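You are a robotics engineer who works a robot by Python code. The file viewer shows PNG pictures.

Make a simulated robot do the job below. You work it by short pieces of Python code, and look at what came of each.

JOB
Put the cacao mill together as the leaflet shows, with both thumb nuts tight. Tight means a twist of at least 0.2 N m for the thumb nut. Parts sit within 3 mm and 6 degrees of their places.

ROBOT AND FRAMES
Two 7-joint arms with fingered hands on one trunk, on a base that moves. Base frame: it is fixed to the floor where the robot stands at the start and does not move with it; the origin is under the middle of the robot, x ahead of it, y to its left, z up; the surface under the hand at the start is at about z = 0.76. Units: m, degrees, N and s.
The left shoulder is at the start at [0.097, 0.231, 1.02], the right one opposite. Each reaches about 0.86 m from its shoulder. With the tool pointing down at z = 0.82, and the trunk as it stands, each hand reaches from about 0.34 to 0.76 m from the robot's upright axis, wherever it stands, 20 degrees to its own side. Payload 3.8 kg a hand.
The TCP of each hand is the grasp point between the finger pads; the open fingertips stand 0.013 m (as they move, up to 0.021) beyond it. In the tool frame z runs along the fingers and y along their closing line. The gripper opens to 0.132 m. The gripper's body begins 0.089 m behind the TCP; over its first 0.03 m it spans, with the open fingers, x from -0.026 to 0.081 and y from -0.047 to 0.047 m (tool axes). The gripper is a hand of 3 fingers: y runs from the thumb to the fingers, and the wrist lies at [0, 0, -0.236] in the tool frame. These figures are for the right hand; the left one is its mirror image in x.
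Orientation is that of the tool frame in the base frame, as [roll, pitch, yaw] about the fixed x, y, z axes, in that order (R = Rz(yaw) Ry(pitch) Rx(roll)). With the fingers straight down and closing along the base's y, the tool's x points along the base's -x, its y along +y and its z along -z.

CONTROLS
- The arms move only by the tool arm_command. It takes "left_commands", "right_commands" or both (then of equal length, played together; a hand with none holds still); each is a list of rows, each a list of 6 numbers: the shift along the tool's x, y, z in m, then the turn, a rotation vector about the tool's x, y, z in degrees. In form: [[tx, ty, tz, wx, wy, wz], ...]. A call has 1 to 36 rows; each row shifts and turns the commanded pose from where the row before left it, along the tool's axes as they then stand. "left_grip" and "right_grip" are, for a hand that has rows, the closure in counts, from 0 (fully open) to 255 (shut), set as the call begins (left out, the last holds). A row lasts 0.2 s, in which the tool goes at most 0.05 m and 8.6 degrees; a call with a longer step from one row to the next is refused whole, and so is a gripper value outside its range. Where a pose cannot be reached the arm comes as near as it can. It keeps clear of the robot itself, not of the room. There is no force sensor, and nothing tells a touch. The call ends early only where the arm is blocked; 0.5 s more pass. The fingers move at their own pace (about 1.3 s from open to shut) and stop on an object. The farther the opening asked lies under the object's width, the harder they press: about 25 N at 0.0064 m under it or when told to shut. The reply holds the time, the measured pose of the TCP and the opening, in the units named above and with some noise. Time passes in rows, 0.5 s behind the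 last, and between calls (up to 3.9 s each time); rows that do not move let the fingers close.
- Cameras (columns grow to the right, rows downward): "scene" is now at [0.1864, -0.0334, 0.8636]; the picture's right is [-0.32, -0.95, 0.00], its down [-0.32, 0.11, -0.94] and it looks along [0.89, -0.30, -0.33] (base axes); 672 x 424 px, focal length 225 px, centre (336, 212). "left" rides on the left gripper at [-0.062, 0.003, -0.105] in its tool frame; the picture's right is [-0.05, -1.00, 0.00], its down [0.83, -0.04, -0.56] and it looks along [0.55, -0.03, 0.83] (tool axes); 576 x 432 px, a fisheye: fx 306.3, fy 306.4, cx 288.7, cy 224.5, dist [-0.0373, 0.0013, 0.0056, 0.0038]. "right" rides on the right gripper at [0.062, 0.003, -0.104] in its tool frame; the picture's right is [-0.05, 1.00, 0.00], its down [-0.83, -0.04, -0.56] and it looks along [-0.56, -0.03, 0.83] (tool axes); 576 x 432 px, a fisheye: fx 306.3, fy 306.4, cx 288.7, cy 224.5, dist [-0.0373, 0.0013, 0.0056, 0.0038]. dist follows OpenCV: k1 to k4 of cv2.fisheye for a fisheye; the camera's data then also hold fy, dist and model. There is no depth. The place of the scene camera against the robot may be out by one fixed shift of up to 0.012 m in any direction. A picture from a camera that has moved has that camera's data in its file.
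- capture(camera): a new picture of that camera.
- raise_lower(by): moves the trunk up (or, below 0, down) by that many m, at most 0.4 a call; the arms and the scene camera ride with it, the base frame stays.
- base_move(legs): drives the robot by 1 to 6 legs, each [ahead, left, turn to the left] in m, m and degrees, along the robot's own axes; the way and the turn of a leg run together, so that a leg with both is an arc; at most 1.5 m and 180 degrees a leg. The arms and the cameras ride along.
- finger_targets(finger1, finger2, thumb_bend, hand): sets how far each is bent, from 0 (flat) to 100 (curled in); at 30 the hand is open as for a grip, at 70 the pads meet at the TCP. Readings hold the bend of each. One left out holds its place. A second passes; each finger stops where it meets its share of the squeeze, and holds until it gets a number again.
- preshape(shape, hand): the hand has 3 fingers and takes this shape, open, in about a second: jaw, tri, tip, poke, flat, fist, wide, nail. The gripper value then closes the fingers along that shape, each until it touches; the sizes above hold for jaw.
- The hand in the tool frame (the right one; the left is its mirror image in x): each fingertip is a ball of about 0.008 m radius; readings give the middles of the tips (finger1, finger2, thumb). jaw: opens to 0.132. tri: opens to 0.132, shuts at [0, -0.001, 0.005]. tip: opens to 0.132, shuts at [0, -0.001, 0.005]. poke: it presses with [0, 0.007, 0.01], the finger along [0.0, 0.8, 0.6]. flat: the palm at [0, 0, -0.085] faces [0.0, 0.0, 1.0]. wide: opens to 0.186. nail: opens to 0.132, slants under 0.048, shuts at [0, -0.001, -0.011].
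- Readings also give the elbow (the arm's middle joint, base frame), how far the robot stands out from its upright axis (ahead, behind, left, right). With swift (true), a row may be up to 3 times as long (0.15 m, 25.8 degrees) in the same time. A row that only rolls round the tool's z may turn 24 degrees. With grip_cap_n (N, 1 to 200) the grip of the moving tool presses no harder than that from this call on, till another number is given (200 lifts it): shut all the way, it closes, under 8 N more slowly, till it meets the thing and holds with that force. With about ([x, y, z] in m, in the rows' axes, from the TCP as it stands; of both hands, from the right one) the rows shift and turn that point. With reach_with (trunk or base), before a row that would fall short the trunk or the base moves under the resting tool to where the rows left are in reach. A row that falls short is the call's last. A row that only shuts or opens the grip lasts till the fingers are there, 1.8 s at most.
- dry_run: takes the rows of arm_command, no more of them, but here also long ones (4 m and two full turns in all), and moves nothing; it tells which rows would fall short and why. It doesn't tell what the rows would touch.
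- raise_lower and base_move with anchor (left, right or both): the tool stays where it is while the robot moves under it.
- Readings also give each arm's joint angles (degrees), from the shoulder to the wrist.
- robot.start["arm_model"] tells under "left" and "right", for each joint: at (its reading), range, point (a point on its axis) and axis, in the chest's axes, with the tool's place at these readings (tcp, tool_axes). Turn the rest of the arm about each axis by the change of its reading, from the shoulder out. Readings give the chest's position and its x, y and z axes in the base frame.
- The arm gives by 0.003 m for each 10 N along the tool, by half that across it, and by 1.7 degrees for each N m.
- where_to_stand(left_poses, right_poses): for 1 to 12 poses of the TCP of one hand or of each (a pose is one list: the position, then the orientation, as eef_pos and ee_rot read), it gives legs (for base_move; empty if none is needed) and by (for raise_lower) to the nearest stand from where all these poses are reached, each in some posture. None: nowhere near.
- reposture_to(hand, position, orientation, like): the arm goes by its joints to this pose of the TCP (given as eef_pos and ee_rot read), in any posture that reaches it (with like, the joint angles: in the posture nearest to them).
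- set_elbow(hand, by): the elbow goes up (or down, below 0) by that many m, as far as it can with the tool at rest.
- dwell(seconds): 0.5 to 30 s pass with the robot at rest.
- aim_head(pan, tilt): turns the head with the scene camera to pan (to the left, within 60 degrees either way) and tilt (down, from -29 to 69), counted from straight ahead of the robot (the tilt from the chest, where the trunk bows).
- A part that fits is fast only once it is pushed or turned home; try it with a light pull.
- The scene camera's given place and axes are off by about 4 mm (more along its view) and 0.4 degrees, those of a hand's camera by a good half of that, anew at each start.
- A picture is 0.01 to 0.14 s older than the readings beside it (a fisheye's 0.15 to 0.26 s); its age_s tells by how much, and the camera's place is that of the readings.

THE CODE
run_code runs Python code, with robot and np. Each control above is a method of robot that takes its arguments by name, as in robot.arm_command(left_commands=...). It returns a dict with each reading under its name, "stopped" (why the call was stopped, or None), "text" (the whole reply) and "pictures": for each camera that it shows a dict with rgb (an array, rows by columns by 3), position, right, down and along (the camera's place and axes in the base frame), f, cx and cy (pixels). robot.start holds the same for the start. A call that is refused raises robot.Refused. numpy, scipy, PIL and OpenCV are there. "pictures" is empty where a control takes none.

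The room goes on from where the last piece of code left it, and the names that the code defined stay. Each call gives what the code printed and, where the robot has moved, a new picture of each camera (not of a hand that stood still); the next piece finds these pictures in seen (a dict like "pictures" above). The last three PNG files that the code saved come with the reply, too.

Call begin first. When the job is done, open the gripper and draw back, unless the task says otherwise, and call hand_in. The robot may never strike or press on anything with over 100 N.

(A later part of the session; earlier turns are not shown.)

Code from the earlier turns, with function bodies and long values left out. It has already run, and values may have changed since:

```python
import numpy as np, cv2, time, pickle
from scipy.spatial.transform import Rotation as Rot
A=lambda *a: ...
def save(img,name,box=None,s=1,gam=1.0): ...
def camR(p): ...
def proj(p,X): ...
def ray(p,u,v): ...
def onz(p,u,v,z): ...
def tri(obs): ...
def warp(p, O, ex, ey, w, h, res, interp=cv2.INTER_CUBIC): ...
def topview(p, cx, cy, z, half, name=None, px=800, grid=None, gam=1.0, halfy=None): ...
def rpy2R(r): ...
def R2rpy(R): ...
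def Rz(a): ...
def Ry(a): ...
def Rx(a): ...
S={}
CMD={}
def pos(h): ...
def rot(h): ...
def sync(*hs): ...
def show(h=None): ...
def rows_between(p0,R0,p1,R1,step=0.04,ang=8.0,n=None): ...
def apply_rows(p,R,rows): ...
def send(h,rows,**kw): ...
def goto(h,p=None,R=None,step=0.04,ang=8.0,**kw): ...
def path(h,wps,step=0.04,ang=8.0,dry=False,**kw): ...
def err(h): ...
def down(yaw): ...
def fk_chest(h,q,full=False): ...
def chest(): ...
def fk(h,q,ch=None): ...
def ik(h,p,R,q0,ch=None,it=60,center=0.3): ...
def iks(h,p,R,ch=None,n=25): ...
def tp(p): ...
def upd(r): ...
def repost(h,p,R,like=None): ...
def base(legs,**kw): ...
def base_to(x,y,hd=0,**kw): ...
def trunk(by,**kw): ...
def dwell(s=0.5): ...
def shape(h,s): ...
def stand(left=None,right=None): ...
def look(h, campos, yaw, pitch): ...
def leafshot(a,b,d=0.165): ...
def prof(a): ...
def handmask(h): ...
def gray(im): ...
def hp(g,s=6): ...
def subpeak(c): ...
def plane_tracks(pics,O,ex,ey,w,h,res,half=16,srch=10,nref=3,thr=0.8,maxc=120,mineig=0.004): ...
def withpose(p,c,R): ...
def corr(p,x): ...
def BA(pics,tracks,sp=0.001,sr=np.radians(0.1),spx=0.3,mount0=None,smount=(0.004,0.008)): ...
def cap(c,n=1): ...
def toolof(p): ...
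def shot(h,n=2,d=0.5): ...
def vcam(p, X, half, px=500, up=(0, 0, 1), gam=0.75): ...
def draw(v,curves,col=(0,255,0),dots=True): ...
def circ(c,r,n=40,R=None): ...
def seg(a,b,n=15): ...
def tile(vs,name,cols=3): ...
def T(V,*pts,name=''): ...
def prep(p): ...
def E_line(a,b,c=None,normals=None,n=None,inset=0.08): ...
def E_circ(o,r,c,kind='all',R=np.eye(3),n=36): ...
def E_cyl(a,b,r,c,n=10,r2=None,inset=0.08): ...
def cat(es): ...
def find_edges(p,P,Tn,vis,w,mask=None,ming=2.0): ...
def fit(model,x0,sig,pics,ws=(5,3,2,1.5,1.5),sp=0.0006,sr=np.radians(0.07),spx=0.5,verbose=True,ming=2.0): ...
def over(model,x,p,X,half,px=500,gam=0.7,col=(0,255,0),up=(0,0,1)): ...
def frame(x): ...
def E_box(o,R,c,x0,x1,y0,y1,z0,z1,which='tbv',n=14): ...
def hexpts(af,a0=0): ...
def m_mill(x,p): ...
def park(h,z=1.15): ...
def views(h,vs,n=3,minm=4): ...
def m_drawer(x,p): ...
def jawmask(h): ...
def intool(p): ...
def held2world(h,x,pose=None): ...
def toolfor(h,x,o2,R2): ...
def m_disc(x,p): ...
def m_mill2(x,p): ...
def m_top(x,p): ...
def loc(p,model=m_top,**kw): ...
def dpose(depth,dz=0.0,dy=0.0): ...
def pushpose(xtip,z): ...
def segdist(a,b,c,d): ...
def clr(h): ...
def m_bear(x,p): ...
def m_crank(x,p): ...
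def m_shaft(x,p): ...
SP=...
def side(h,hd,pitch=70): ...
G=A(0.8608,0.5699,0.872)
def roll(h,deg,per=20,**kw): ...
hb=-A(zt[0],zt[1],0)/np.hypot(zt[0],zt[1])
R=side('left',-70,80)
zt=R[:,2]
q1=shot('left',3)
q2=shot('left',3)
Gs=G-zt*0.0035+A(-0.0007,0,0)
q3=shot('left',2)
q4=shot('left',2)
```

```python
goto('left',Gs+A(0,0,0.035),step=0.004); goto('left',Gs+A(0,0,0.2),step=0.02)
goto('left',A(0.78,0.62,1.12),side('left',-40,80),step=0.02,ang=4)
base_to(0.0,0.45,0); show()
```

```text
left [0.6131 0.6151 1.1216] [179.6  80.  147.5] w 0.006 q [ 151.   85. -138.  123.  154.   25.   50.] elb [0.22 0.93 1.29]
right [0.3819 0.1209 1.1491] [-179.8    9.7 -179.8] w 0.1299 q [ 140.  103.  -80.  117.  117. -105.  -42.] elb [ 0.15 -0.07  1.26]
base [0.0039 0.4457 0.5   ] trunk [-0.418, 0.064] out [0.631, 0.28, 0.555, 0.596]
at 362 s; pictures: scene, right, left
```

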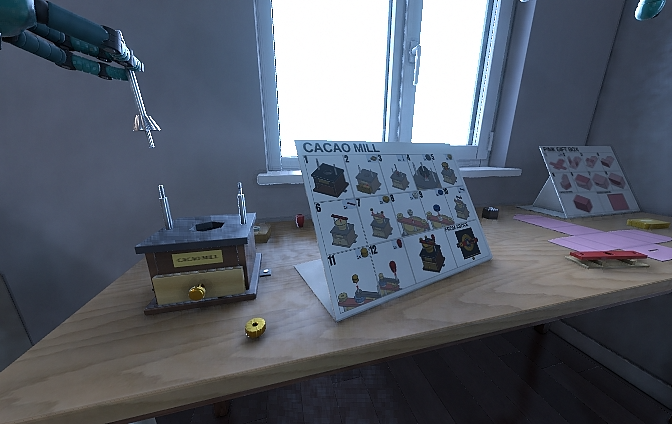

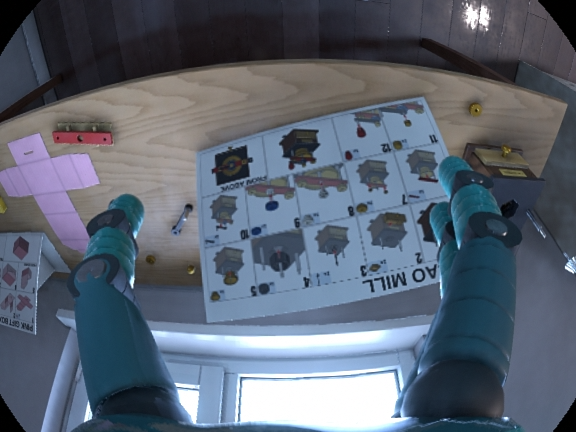

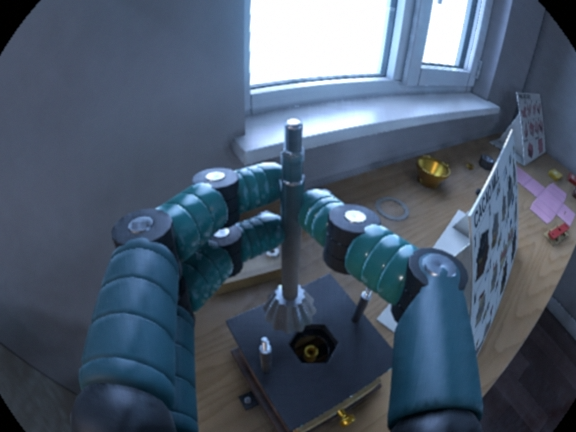

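```python
upd(robot.set_elbow(hand='left',by=-0.25)); show('left')
goto('left',A(0.58,0.56,1.13),side('left',-20,80),step=0.015,ang=3); show('left')
IV=[]
for c,y,pt in[((0.56,0.33,1.2),90,25),((0.66,0.36,1.2),115,25)]:
    p,R=look('right',c,y,pt); q,e,m,el=ik('right',p,R,S['right_joint angles']); print(p,e,m,np.round(q))
    r=path('right',[(p,R)],dry=True)
```

```text
left [0.6129 0.6153 1.1216] [179.3  79.9 147.2] w 0.006 q [ 145.   87. -129.  123.  161.   23.   41.] elb [0.22 0.93 1.28]
left [0.5966 0.5894 1.1227] [179.3  80.6 152.2] w 0.006 q [ 160.   75. -147.  129.  164.   39.   50.] elb [0.23 0.88 1.33]
[0.563  0.4369 1.1432] 2.8670189953045235e-16 23.145627513926357 [ 116.   47.  -53.   70.  111.  -92. -123.]
5 every row is in reach
right fingertips at the last pose, as now bent (base frame): [[0.609, 0.23, 1.134], [0.616, 0.249, 1.146], [0.752, 0.186, 1.141]]
[0.6175 0.4582 1.1432] 0.02820320967536874 5.406500918187334 [ 126.   26.  -51.   22.  105. -110. -165.]
6 right hand would fall short: row 6 (row 6: joint 7 at its end (1 is at the shoulder); short by 0.019 m and 5.0 degrees; no clear posture reaches the last pose from here; it does with the base 0.1 m ahead and 0.0 to the left; it does with the tool turned by [2.0, -26.0, -16.0] degrees about the base axes; with reach_with the robot looks for a place from which the rows are in reach)
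right fingertips at the last pose, as now bent (base frame): [[0.666, 0.198, 1.134], [0.665, 0.218, 1.146], [0.814, 0.219, 1.141]]
at 364 s; pictures: scene, left
```

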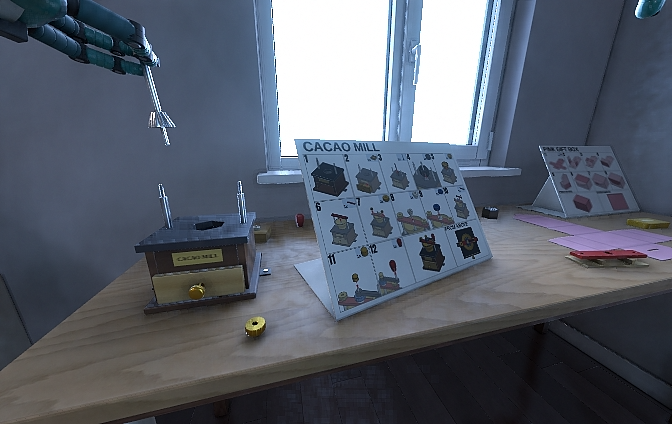

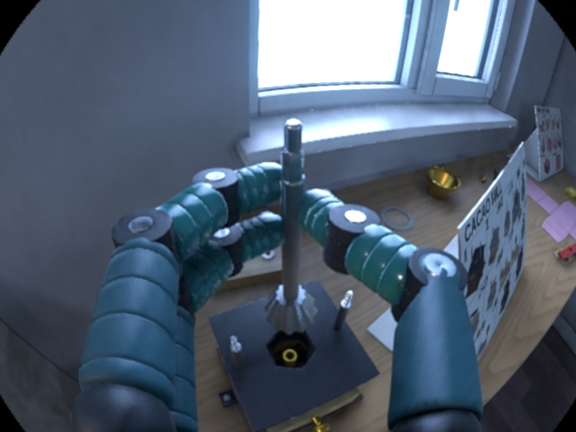

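```python
def send(h,rows,**kw):
    r=None
    for i in range(0,len(rows),36):
        k=dict(kw)
        if 'grip' in k: k[h+'_grip']=k.pop('grip')
        k[h+'_commands']=rows[i:i+36]
        r=upd(robot.arm_command(**k)); S['last']=r['text']
        CMD[h]=apply_rows(*CMD[h],rows[i:i+36])
        e=err(h)
        if r.get('stopped') or 'short' in r['text'] or np.linalg.norm(e[0])>15 or np.linalg.norm(e[1])>5:
            print('!!',e,[l for l in r['text'].split('\n') if ':' not in l[:32] or 'short' in l or 'stop' in l]); sync(h); raise RuntimeError('move fell short')
    return r
sync('left'); print(S.keys())
q0=np.array(S['left_joint angles']); p0,R0=CMD['left']; ax=R0.T@A(0,0,1)
def swing(h,qa,qb,ax):
    P=[fk(h,qa+(qb-qa)*t) for t in np.linspace(0,1,21)]
    return round(max(np.degrees(np.arccos(np.clip((R@ax)[2],-1,1))) for p,R in P)),np.round(np.min([p for p,R in P],0),2),np.round(np.max([p for p,R in P],0),2)
for tgt,hd in((A(0.6,0.58,1.12),-30),(A(0.64,0.55,1.12),3.7),(A(0.6,0.55,1.12),-60)):
    for q,m,el in iks('left',tgt,side('left',hd,80),n=30): print(hd,np.round(q),round(m),np.round(el,2),swing('left',q0,q,ax))
```

```text
dict_keys(['stopped', 'text', 't', 'left_eef_pos', 'left_ee_rot', 'left_width', 'left_shape', 'left_bend', 'left_fingertips', 'left_joint angles', 'left_elbow', 'right_eef_pos', 'right_ee_rot', 'right_width', 'right_shape', 'right_bend', 'right_fingertips', 'right_joint angles', 'right_elbow', 'trunk travel left (down, up)', 'robot x, y, heading', 'stands out', 'chest position', 'chest axes', 'head pan, tilt', "left joints allow a turn about the tool's z of", "right joints allow a turn about the tool's z of", 'left hand out of reach, approached as far as the arm can', 'stopped in leg 1'])
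-30 [ 58.  44.  -5. 126.  39. -65. 113.] 18 [0.28 0.86 0.94] (12, array([0.36, 0.32, 1.08]), array([0.6 , 0.59, 1.13]))
-30 [  60.   55.  -13.  126. -141.   58.  -56.] 18 [0.27 0.9  0.99] (167, array([0.21, 0.38, 1.03]), array([0.6 , 0.59, 1.21]))
-30 [ 137.   85. -117.  128.   -2.  -33. -155.] 16 [0.24 0.93 1.26] (142, array([0.49, 0.49, 1.03]), array([0.6 , 0.59, 1.12]))
-30 [160. -12. 147. 127. 152.  89. 151.] 0 [0.26 0.47 1.29] (75, array([-0.14,  0.3 ,  1.12]), array([0.61, 0.99, 1.66]))
-30 [-15. 147.  30. 121. 158.  32.  64.] 0 [0.21 0.86 1.33] (28, array([0.59, 0.58, 1.11]), array([0.62, 0.86, 1.21]))
3.7 [ 67.   2.  -8. 117. -24. -85. 109.] 25 [0.3  0.63 0.9 ] (47, array([0.3 , 0.2 , 1.02]), array([0.64, 0.59, 1.22]))
3.7 [ 140.   55. -112.  119.   27.  -79. -152.] 20 [0.33 0.79 1.3 ] (116, array([0.48, 0.48, 0.96]), array([0.64, 0.59, 1.12]))
3.7 [ 66.  -7.  -2. 117. 152.  81. -80.] 12 [0.28 0.59 0.89] (45, array([0.42, 0.24, 1.12]), array([0.64, 0.59, 1.32]))
3.7 [ 129.   57.  -99.  119. -156.   84.   19.] 8 [0.35 0.81 1.26] (113, array([0.24, 0.41, 0.93]), array([0.64, 0.62, 1.21]))
-60 [ 62.  39.   3. 106.  82. -65.  71.] 38 [0.3  0.84 0.94] (11, array([0.41, 0.31, 1.11]), array([0.6 , 0.59, 1.18]))
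-60 [  64.   58.  -15.  106.  -84.   44. -109.] 38 [0.28 0.91 1.01] (175, array([0.35, 0.38, 1.12]), array([0.6 , 0.59, 1.23]))
-60 [ 64.  60. -16. 106.  98. -43.  71.] 38 [0.28 0.92 1.02] (3, array([0.5 , 0.38, 1.11]), array([0.6 , 0.59, 1.15]))
-60 [ 131.   82. -115.  107. -134.  -19.  -32.] 30 [0.26 0.92 1.25] (141, array([0.51, 0.49, 1.04]), array([0.62, 0.59, 1.14]))
-60 [ 132.   82. -116.  107.   46.   19.  147.] 25 [0.26 0.92 1.25] (11, array([0.58, 0.52, 1.12]), array([0.6 , 0.59, 1.16]))
-60 [-35. 143.  46.  98.  61.  29. 143.] 4 [0.24 0.89 1.28] (34, array([0.6 , 0.55, 1.12]), array([0.63, 0.83, 1.24]))
-60 [ 116.   84.  -95.  107. -160.  -15.   -9.] 4 [0.26 0.94 1.22] (142, array([0.49, 0.47, 1.05]), array([0.61, 0.59, 1.15]))
-60 [ -33.  143.   43.   98. -117.  -30.  -38.] 4 [0.24 0.88 1.28] (154, array([0.57, 0.55, 1.07]), array([0.65, 0.88, 1.2 ]))
-60 [153.   5. 147. 106. 128. 106. 142.] 0 [0.32 0.55 1.31] (96, array([-0.06,  0.34,  1.12]), array([0.62, 1.04, 1.71]))
-60 [ 145.   -5.  134.  107.  -40. -115.  -28.] 0 [0.32 0.52 1.26] (161, array([-0.1 ,  0.25,  1.12]), array([0.64, 0.9 , 1.74]))
at 364 s; pictures: none, as the robot has not moved
```

```python
goto('right',A(0.36,0.0,1.15))
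base([[-0.13,0,0]])
repost('left',A(0.50,0.58,1.10),side('left',-30,80),[58,44,-5,120,39,-62,113]); show(); print(S['left_fingertips'])
path('left',[(A(0.54,0.55,1.08),side('left',3.7,80))],dry=True)
```

```text
Traceback (most recent call last):
  File "code63", line 4, in <module>
    repost('left',A(0.50,0.58,1.10),side('left',-30,80),[58,44,-5,120,39,-62,113]); show(); print(S['left_fingertips'])
    ~~~~~~^^^^^^^^^^^^^^^^^^^^^^^^^^^^^^^^^^^^^^^^^^^^^^^^^^^^^^^^^^^^^^^^^^^^^^^^
Refused: it found no way there; nothing moved
at 368 s; pictures: scene, right, left
```

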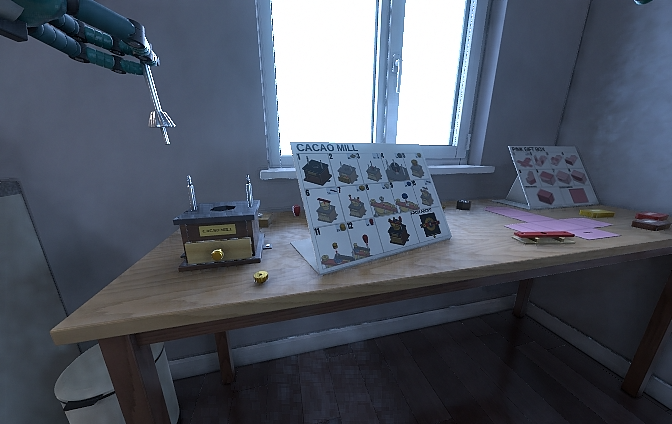

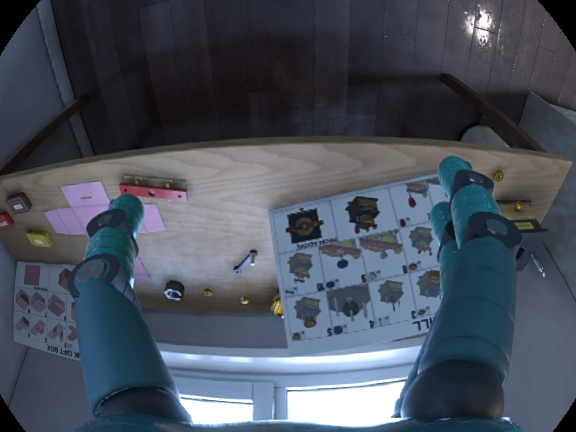

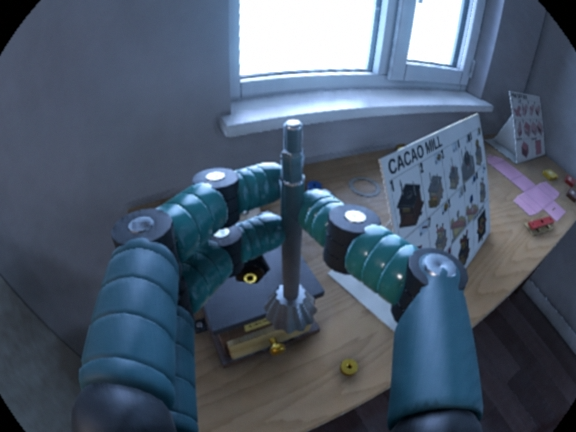

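```python
sync()
goto('left',A(0.52,0.60,1.08),side('left',-65,80),step=0.015,ang=3); show('left')
upd(robot.set_elbow(hand='left',by=-0.3)); show('left')
path('left',[(A(0.56,0.55,1.06),side('left',3.7,80))],dry=True)
```

```text
left [0.5151 0.5984 1.0835] [178.3  80.2 114.8] w 0.0059 q [ 71.  67. -33.  88. 134. -40.  35.] elb [0.15 0.93 1.06]
left [0.5167 0.5994 1.082 ] [178.6  80.3 115.2] w 0.0055 q [ 64.  32.  13.  88.  86. -76.  50.] elb [0.18 0.81 0.94]
4 every row is in reach
left fingertips at the last pose, as now bent (base frame): [[0.725, 0.325, 1.074], [0.721, 0.326, 1.051], [0.717, 0.307, 1.062]]
at 373 s; pictures: scene, left
```

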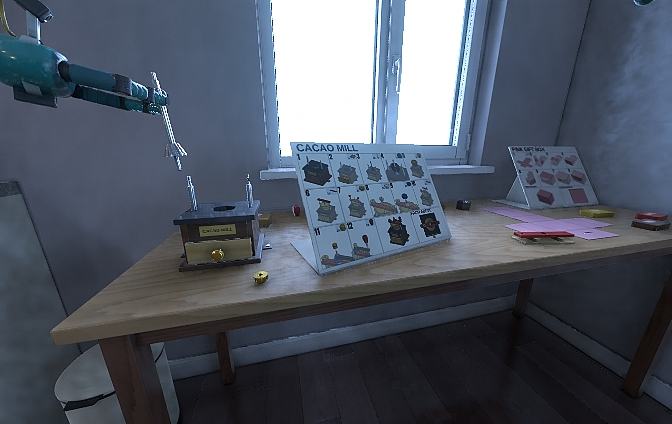

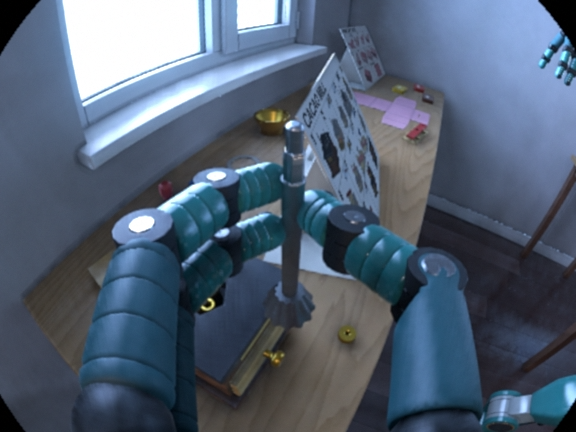

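```python
sync('left')
goto('left',A(0.52,0.55,1.10),side('left',3.7,80),step=0.02,ang=5); show('left')
p,R=look('right',(0.45,0.32,1.16),70,22); goto('right',p,R)
qr=shot('right',3); ql=cap('left',3); print(S['left_fingertips'],S['left_width'])
V=[vcam(qr,pos('left')+A(0,0,-0.035),0.085,700),vcam(ql,pos('left')+A(0,0,-0.015),0.07,700)]; tile(V,'a.png')
```

```text
left [0.5193 0.55   1.0999] [ 177.7   79.9 -178.6] w 0.0055 q [ 65.   7. -12. 115. -22. -84. 114.] elb [0.18 0.66 0.89]
[[-0.0117, 0.0091, 0.0033], [0.0124, 0.0087, 0.0041], [-0.0001, -0.0103, 0.0036]] 0.0056
at 380 s; pictures: scene, right, left, a.png
```

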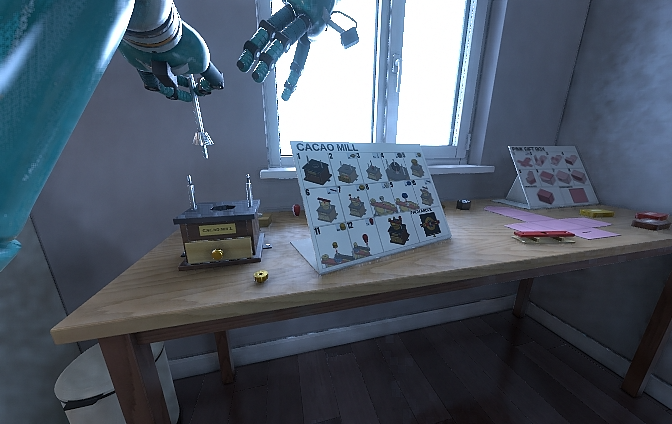

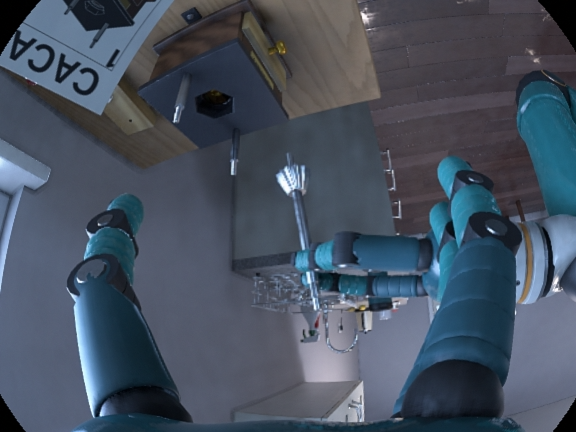

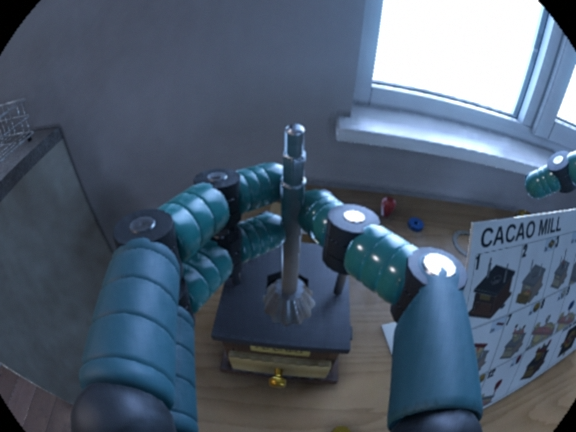

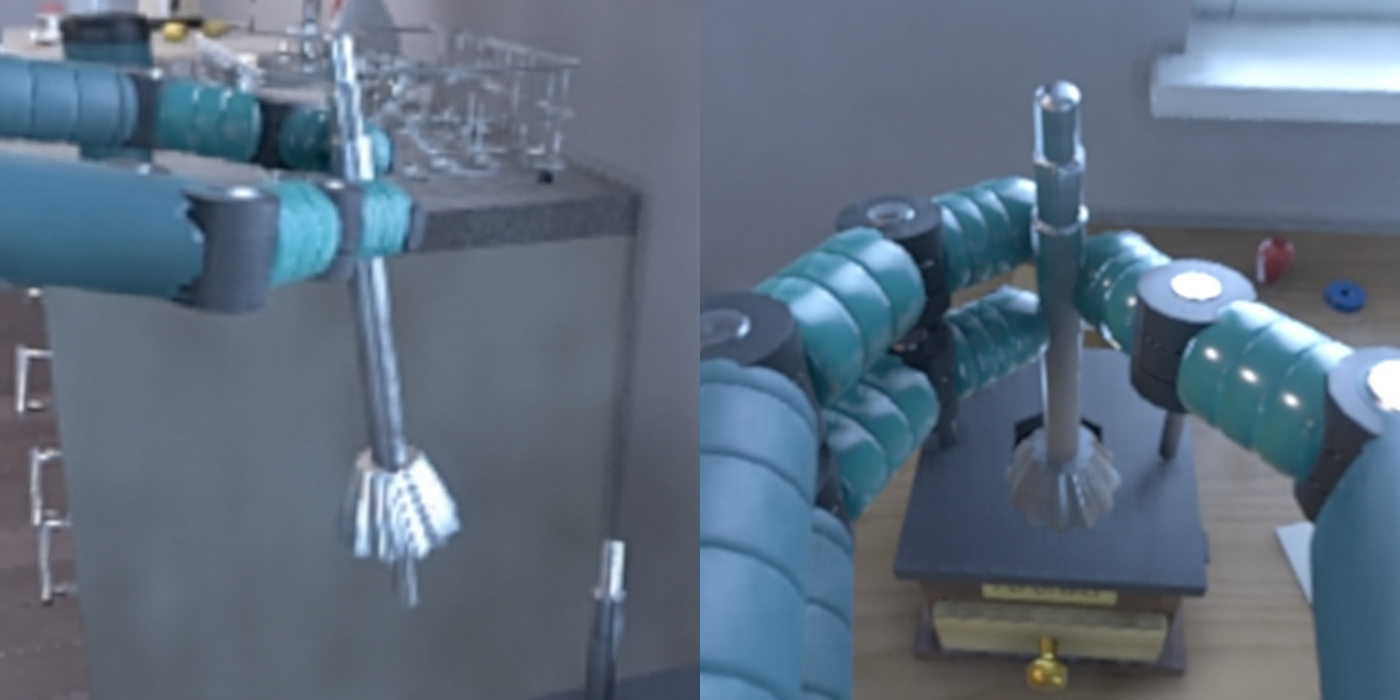

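```python
a=T(V,(342,36),(1058,97),name='top'); b=T(V,(390,458),(1062,458),name='conetop'); d=(a-b)/np.linalg.norm(a-b); print(np.linalg.norm(a-b),np.degrees(d[:2]))
for t in(0.138,0.14,0.142): print(t,proj(V[0],a-d*t))
def m_sp(x,p):
    c=p['position']; o,R=frame(x); W=lambda *a:o+R@A(*a); es=[]
    for z0,z1,r,n in p.get('parts',[(-0.104,-0.062,0.004,14),(-0.010,-0.002,0.0028,5)]): es+=E_cyl(W(0,0,z0),W(0,0,z1),r,c,n,inset=0.05)
    return es
def axpose(a,d): return dict(x=a[0],y=a[1],z=a[2],rx=-np.degrees(np.arcsin(d[1])),ry=np.degrees(np.arctan2(d[0],d[2])))
qr['parts']=[(-0.104,-0.062,0.004,14),(-0.138,-0.128,0.003,5),(-0.034,-0.024,0.004,5),(-0.010,-0.002,0.0028,4)]
ql['parts']=[(-0.104,-0.062,0.004,14),(-0.010,-0.002,0.0028,5)]
X,_=fit(m_sp,axpose(a,d),dict(x=0.002,y=0.002,rx=1,ry=1),[qr,ql],ws=(3,2,1.5),sp=0)
pt,Rt=toolof(ql); o,Ro=frame(X)
top_t=Rt.T@(o-pt); ax_t=Rt.T@Ro[:,2]; print(top_t,ax_t); ref_l=ql
def upright(R,ax_t):
    v=R@ax_t; k=np.cross(v,A(0,0,1)); s=np.linalg.norm(k)
    return Rot.from_rotvec(k/max(s,1e-9)*np.arcsin(s)).as_matrix()@R
Ru=upright(side('left',3.7,80),ax_t); BEAR=A(0.6412,0.5540,0.8476)
def sp_at(ztip,dx=0,dy=0): return A(BEAR[0]+dx,BEAR[1]+dy,ztip+0.141)-Ru@top_t
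p,R=look('right',(0.42,0.32,1.02),47,22); print(p,ik('right',p,R,S['right_joint angles']))
goto('right',p+A(-0.02,-0.02,0.1),R,grip=110); goto('right',p,R)
path('left',[(sp_at(0.97),Ru),(sp_at(0.89),Ru)],step=0.025,ang=3)
qr=shot('right',3); ql=cap('left',3); print(S['left_width'],err('left'),clr('right'))
X=axpose(pos('left')+rot('left')@top_t,rot('left')@ax_t)
V=[over(m_sp,X,qr,(0.641,0.554,0.94),0.1,700),over(m_sp,X,ql,(0.641,0.554,0.96),0.06,700)]; tile(V,'a.png')
```

```text
top [0.5181 0.5485 1.1387] [[-0.1, 0.1], [0.0, -0.2]]
conetop [0.5291 0.5469 1.035 ] [[-3.3, 2.5], [0.1, -4.1]]
0.10433059836289912 [-6.06    0.8796]
0.138 [398.411  572.0371]
0.14 [399.0753 578.3421]
0.142 [399.7361 584.6133]
x=0.5176(0.0002) y=0.5481(0.0001) rx=-0.4195(0.0721) ry=-6.4423(0.1197)
  views: ['56/0.51', '37/0.73'] dpos mm 
[-0.037  -0.0001 -0.0093] [-0.9588  0.0219 -0.2833]
[0.497  0.3982 0.9688] (array([101.761 ,  56.2966, -66.1655,  92.8618,  84.3207, -61.3788, -75.8284]), np.float64(2.715567584683363e-16), np.float64(51.13822905736488), array([0.2303, 0.0607, 1.1388]))
0.006 (array([-1.2611, -0.0897, -0.3175]), array([ 0.3048, -0.1149, -0.255 ])) [np.float64(0.494), np.float64(0.272), np.float64(0.086)]
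at 385 s; pictures: scene, right, left, a.png
```

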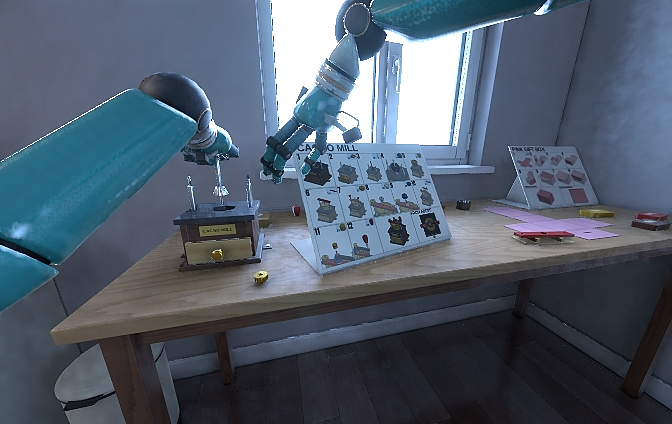

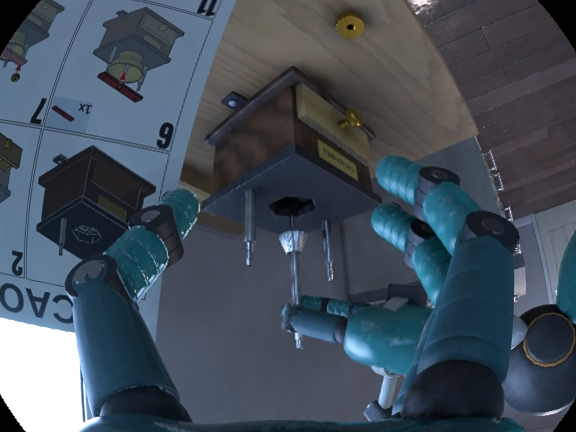

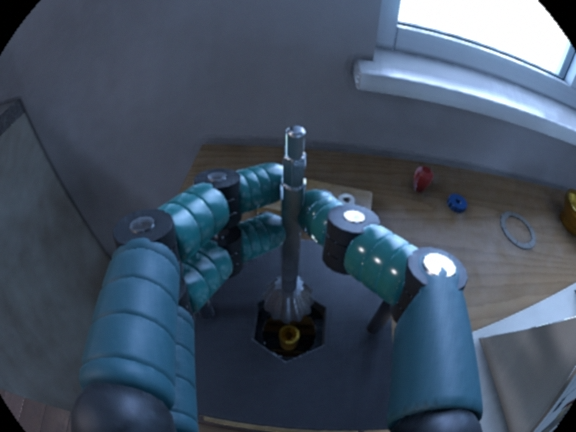

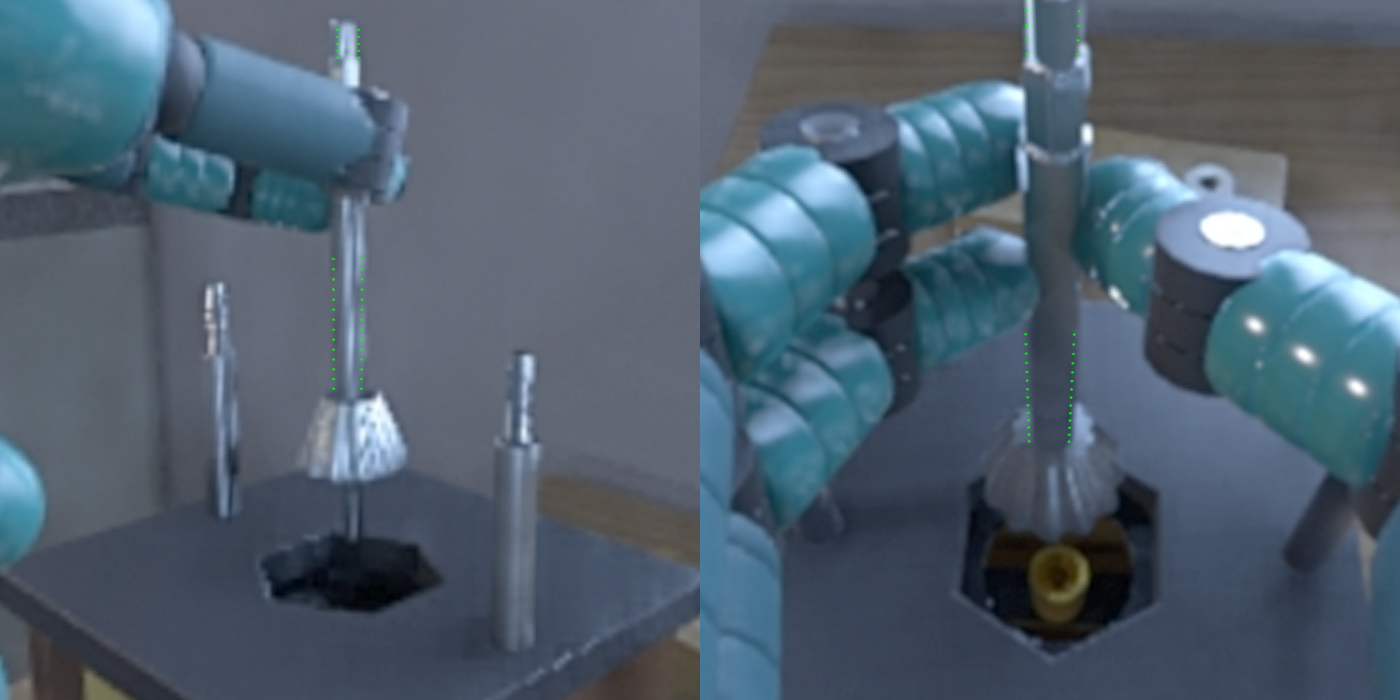

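```python
def m_hexonly(x,p):
    c=p['position']; o,R=frame(x); W=lambda *a:o+R@A(*a); ex,ey,ez=R.T; H=hexpts(x['af'])
    es=[E_line(W(*H[i]),W(*H[i+1]),c,[ez],8,0.15) for i in p.get('hexedges',range(6))]; h=x['top']
    if not p.get('nofront'): es.append(E_line(W(-h,-0.05,0),W(-h,0.05,0),c,None,14))
    return es
def meas_sp(qr,ql,parts_r,X0=None):
    qr['mask']=jawmask('right'); ql['mask']=jawmask('left'); ql['hexedges']=[1,2,3,4]
    a=loc(qr); b=loc(ql,m_hexonly,sp=0.0007)
    a['parts']=parts_r; b['parts']=[(-0.104,-0.062,0.004,14),(-0.010,-0.002,0.0028,5)]
    pt,Rt=toolof(b); X0=axpose(pt+Rt@top_t,Rt@ax_t)
    X,_=fit(m_sp,X0,dict(x=0.001,y=0.001,rx=1,ry=1),[a,b],ws=(3,2,1.5),sp=0)
    o,Ro=frame(X); tip=o-Ro[:,2]*0.147; print('tip-bearing mm',(tip-BEAR)*1000,'top',(o-BEAR)*1000,'tool err',(pt-CMD['left'][0])*1000)
    return X,a,b
X,a,b=meas_sp(qr,ql,[(-0.104,-0.056,0.004,14),(-0.143,-0.130,0.003,6),(-0.010,-0.002,0.0028,4)])
V=[over(m_sp,X,a,(0.641,0.554,0.91),0.05,600),over(m_sp,X,b,(0.641,0.554,0.92),0.04,600)]
for v in V: draw(v,[seg(BEAR,BEAR+A(0,0,0.12),25),circ(BEAR,0.008)],(255,0,0))
tile(V,'a.png')
```

```text
views: ['236/0.29'] dpos mm [0.6]
  views: ['28/0.65'] dpos mm [2.]
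x=0.6410(0.0003) y=0.5550(0.0001) rx=0.3914(0.0593) ry=0.6415(0.2091)
  views: ['42/0.73', '38/0.14'] dpos mm 
tip-bearing mm [-1.8875  1.9894 35.2666] top [ -0.2419   0.9853 182.2539] tool err [-1.172   1.3523 -1.1412]
at 385 s; pictures: a.png
```

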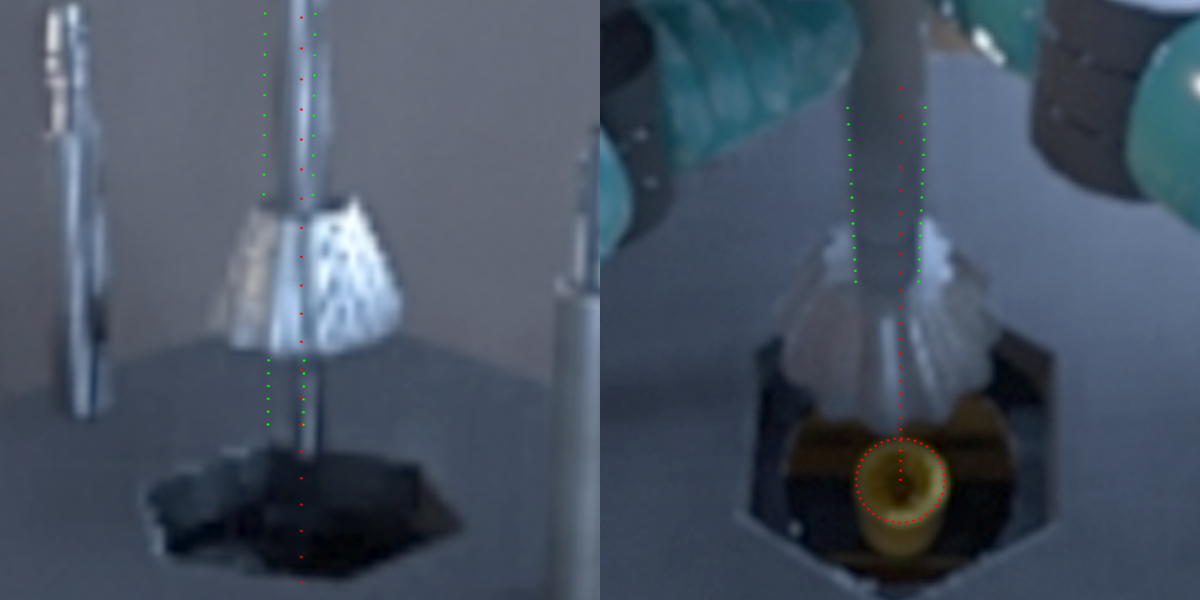

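```python
ct=T(V,(306,207),(886,252),name='conetop'); print((ct-BEAR)*1000)
V2=[vcam(q,(0.641,0.554,1.022),0.02,400) for q in(a,b)]; tile(V2,'a.png')
print(proj(V2[0],pos('left')+rot('left')@top_t),proj(V2[1],pos('left')+rot('left')@top_t))
```

```text
conetop [0.645  0.5562 0.9251] [[2.5, -1.1], [-2.0, 2.9]]
[ 3.8358  2.192  77.4515]
[193.7645 112.9105] [202.9004 132.5001]
at 385 s; pictures: a.png
```

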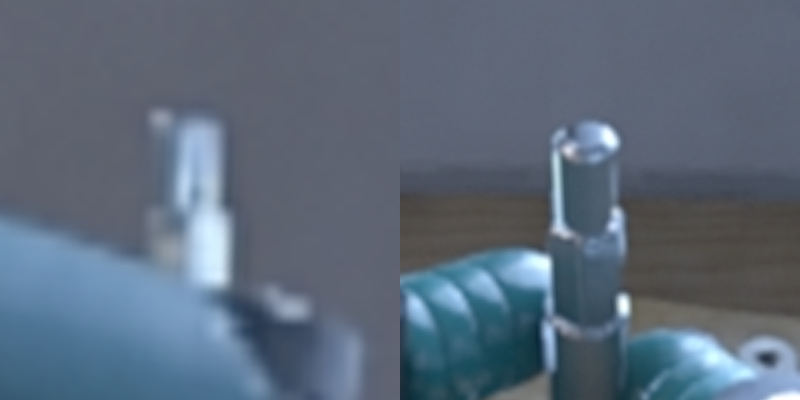

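```python
tp_=T(V2,(187,113),(586,140),name='top'); d=(tp_-ct); print(np.linalg.norm(d)); d/=np.linalg.norm(d); print('tilt',np.degrees(d[:2]),'tip',(tp_-d*0.147-BEAR)*1000)
pc,Rc=CMD['left']; top_c=Rc.T@(tp_-pc); ax_c=Rc.T@d
Ru=upright(Rc,ax_c)
def sp_at(ztip,dx=0,dy=0): return A(BEAR[0]+dx,BEAR[1]+dy,ztip+0.147)-Ru@top_c
path('left',[(sp_at(0.878,-0.0005),Ru),(sp_at(0.854,-0.0005),Ru)],step=0.008,ang=1.5)
qr=shot('right',3); ql=cap('left',3); print(S['left_width'],err('left'))
qr['mask']=jawmask('right'); ql['mask']=jawmask('left'); ql['hexedges']=[1,2,3,4]
a=loc(qr); b=loc(ql,m_hexonly,sp=0.0007)
V=[vcam(a,BEAR+A(0,0,0.045),0.035,500,gam=0.6),vcam(b,BEAR+A(0,0,0.045),0.035,500,gam=0.55),vcam(a,BEAR+A(0,0,0.15),0.035,500),vcam(b,BEAR+A(0,0,0.15),0.035,500)]
for v in V: draw(v,[seg(BEAR,BEAR+A(0,0,0.17),18)],(255,0,0))
tile(V,'a.png',2)
```

```text
top [0.6398 0.5551 1.0304] [[-3.2, 3.4], [2.5, -4.3]]
0.10544521806582745
tilt [-2.8597 -0.6156] tip [ 5.9099  2.6384 35.9509]
0.006 (array([-0.6792,  0.0598, -0.4191]), array([ 0.3081,  0.2306, -0.2699]))
  views: ['229/0.27'] dpos mm [0.5]
  views: ['29/0.20'] dpos mm [1.7]
at 387 s; pictures: scene, left, a.png
```

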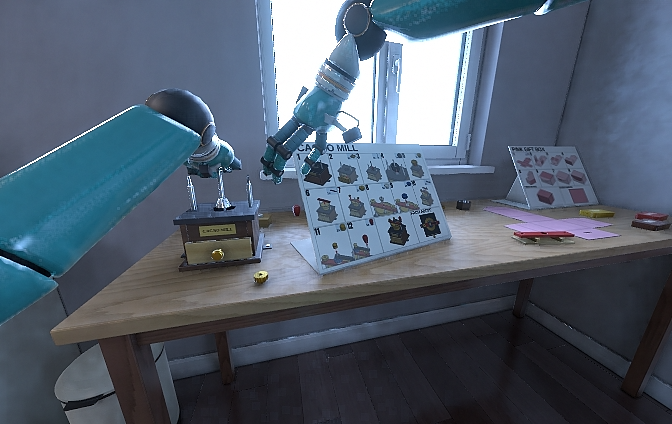

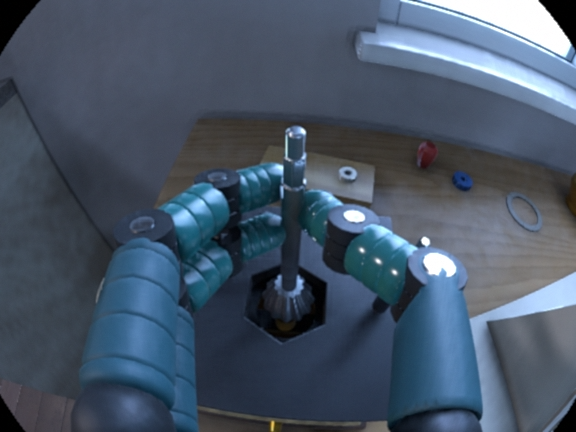

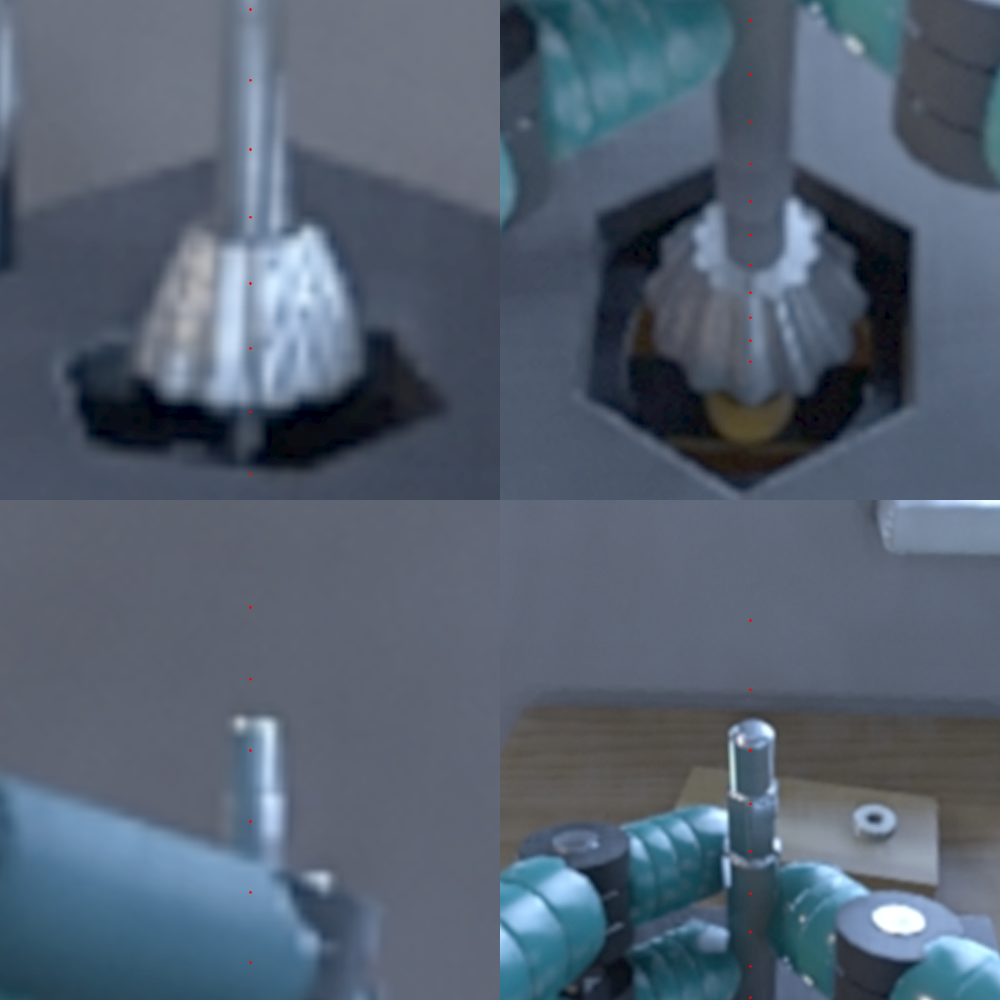

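```python
ims=[]
for zt_ in(0.84,0.829,0.824):
    goto('left',sp_at(zt_,-0.0005,0.0005),Ru,step=0.003); qr=shot('right',2); ql=cap('left',2); print(zt_,S['left_width'],err('left'))
    v=vcam(a|{'rgb':qr['rgb']},BEAR+A(0,0,0.075),0.075,450,gam=0.6); draw(v,[seg(BEAR,BEAR+A(0,0,0.17),18)],(255,0,0))
    ims.append((v['rgb'],ql['rgb'][110:380,154:424]))
tile([i[0] for i in ims]+[cv2.resize(i[1],(450,450),interpolation=cv2.INTER_CUBIC) for i in ims],'a.png')
```

```text
0.84 0.006 (array([ 0.1045, -0.251 ,  0.4809]), array([ 0.3417,  0.2307, -0.2756]))
0.829 0.0049 (array([-0.3946,  2.7674,  1.1809]), array([ 0.3422,  0.0307, -0.275 ]))
0.824 0.0052 (array([-1.7332, -0.1971,  5.1809]), array([ 0.3429, -0.2693, -0.2741]))
at 391 s; pictures: scene, left, a.png
```

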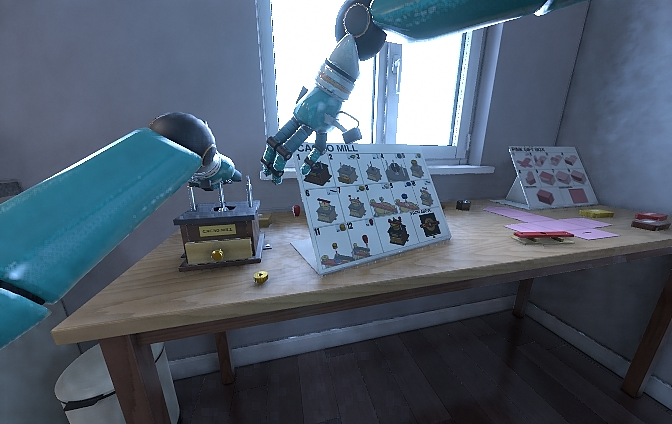

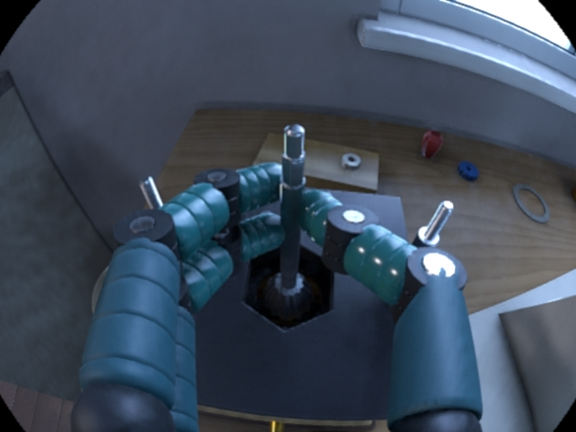

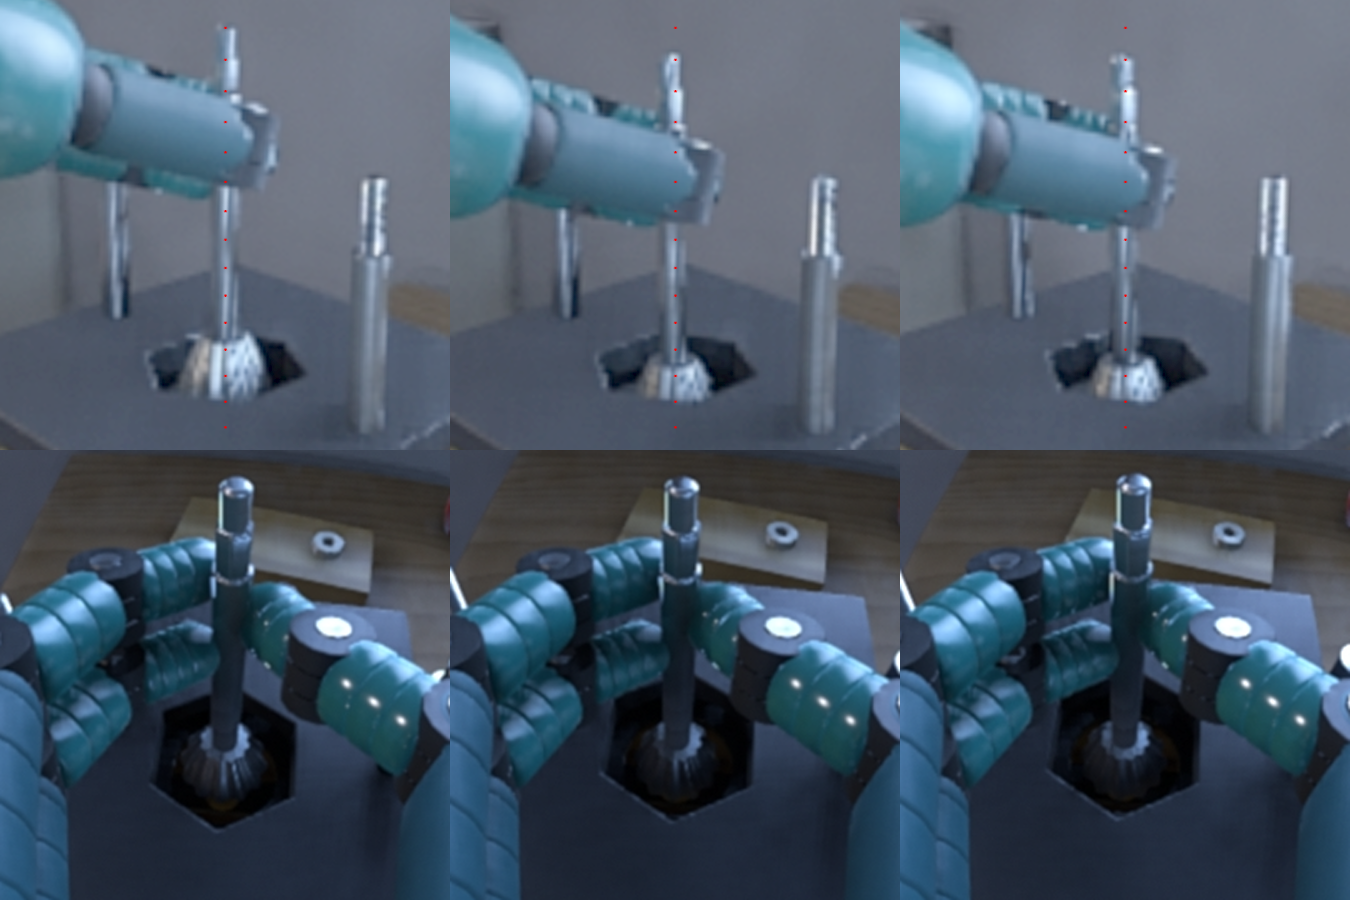

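```python
goto('left',sp_at(0.8295,-0.0005,0.0005),Ru,step=0.003); print(err('left'))
send('left',[[0]*6]*2,grip=255,grip_cap_n=4)
send('left',[[0]*6]*4,grip=210); print(S['left_width'])
pc,Rc=CMD['left']; goto('left',pc-Rc[:,2]*0.035+A(0,0,0.005),step=0.008)
qr=shot('right',3); ql=cap('left',3)
qr['mask']=jawmask('right'); ql['mask']=jawmask('left'); ql['hexedges']=[1,2,3,4]
a=loc(qr); b=loc(ql,m_hexonly,sp=0.0007)
V=[vcam(q,BEAR+A(0,0,0.085),0.065,600,gam=0.6) for q in(a,b)]
for v in V: draw(v,[seg(BEAR,BEAR+A(0,0,0.17),18)],(255,0,0))
tile(V,'a.png',2)
```

```text
(array([-1.0577,  1.1272,  0.7809]), array([ 0.3419,  0.1307, -0.2753]))
0.0237
  views: ['234/0.28'] dpos mm [0.9]
  views: ['43/0.30'] dpos mm [1.9]
at 397 s; pictures: scene, left, a.png
```

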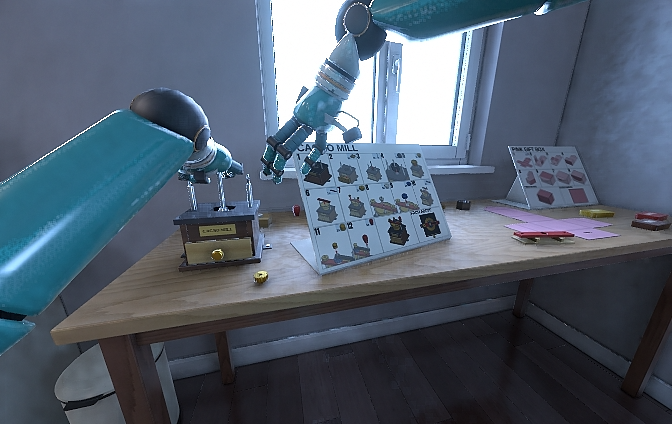

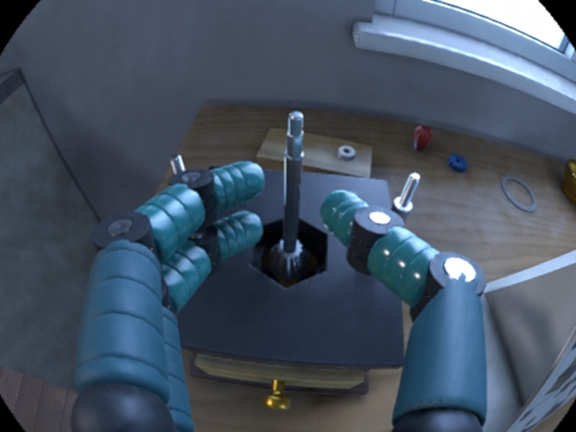

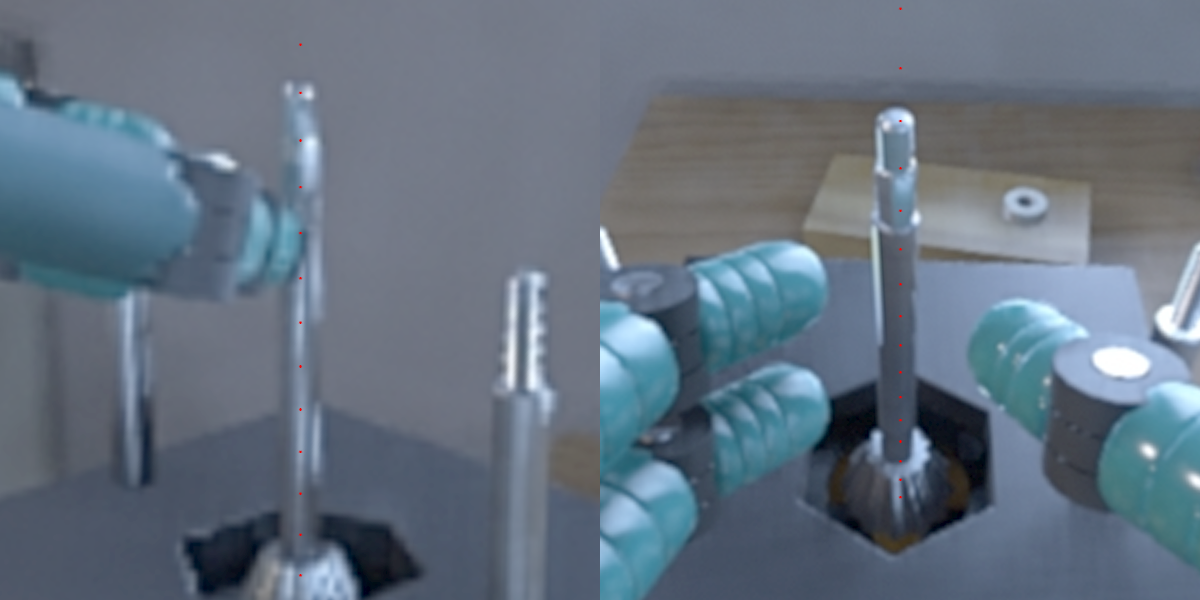

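```python
pc,Rc=CMD['left']; goto('left',A(0.55,0.56,0.97),step=0.02); goto('left',A(0.47,0.66,1.15),side('left',-20,70),grip=0)
goto('right',A(0.40,0.3,1.12),grip=0); park('right',1.17)
base([[-0.12,0,0]]); trunk(0.055); show()
b=S['robot x, y, heading']; p=A(b[0]+0.38,b[1]+0.33,1.17); R=Ry(-10)@down(180)
q,e,m,el=ik('left',p,R,[118,76,-82,106,109,-90,-34]); print(q,e,m)
try: repost('left',p,R,q)
except Exception as ex_: print(ex_)
show()
```

```text
left [0.3545 0.663  1.2036] [179.   69.5 159. ] w 0.1308 q [ 60.  19.  17. 116.  30. -97.  88.] elb [0.05 0.75 1.  ]
right [0.1399 0.1272 1.2235] [-179.9   10.  -179.6] w 0.1308 q [  98.   88.  -42.  107.  111. -115.  -40.] elb [-0.07 -0.06  1.29]
base [-0.2435  0.4526  0.1   ] trunk [-0.47, 0.011] out [0.647, 0.28, 0.353, 0.579]
[115.831   97.6213 -75.2168 115.2903 112.3809 -97.2396 -45.0686] 1.263266232033692e-16 17.76035740270372
left [0.1365 0.7835 1.1708] [-179.8  -10.     0. ] w 0.1308 q [111.  97. -70. 115. 112. -99. -45.] elb [-0.12  0.97  1.31]
right [0.1379 0.1268 1.2258] [-179.8   10.1 -179.6] w 0.1308 q [  98.   88.  -41.  107.  111. -115.  -40.] elb [-0.07 -0.06  1.29]
base [-0.2436  0.4527  0.1   ] trunk [-0.47, 0.011] out [0.405, 0.28, 0.595, 0.58]
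at 410 s; pictures: scene, right, left
```

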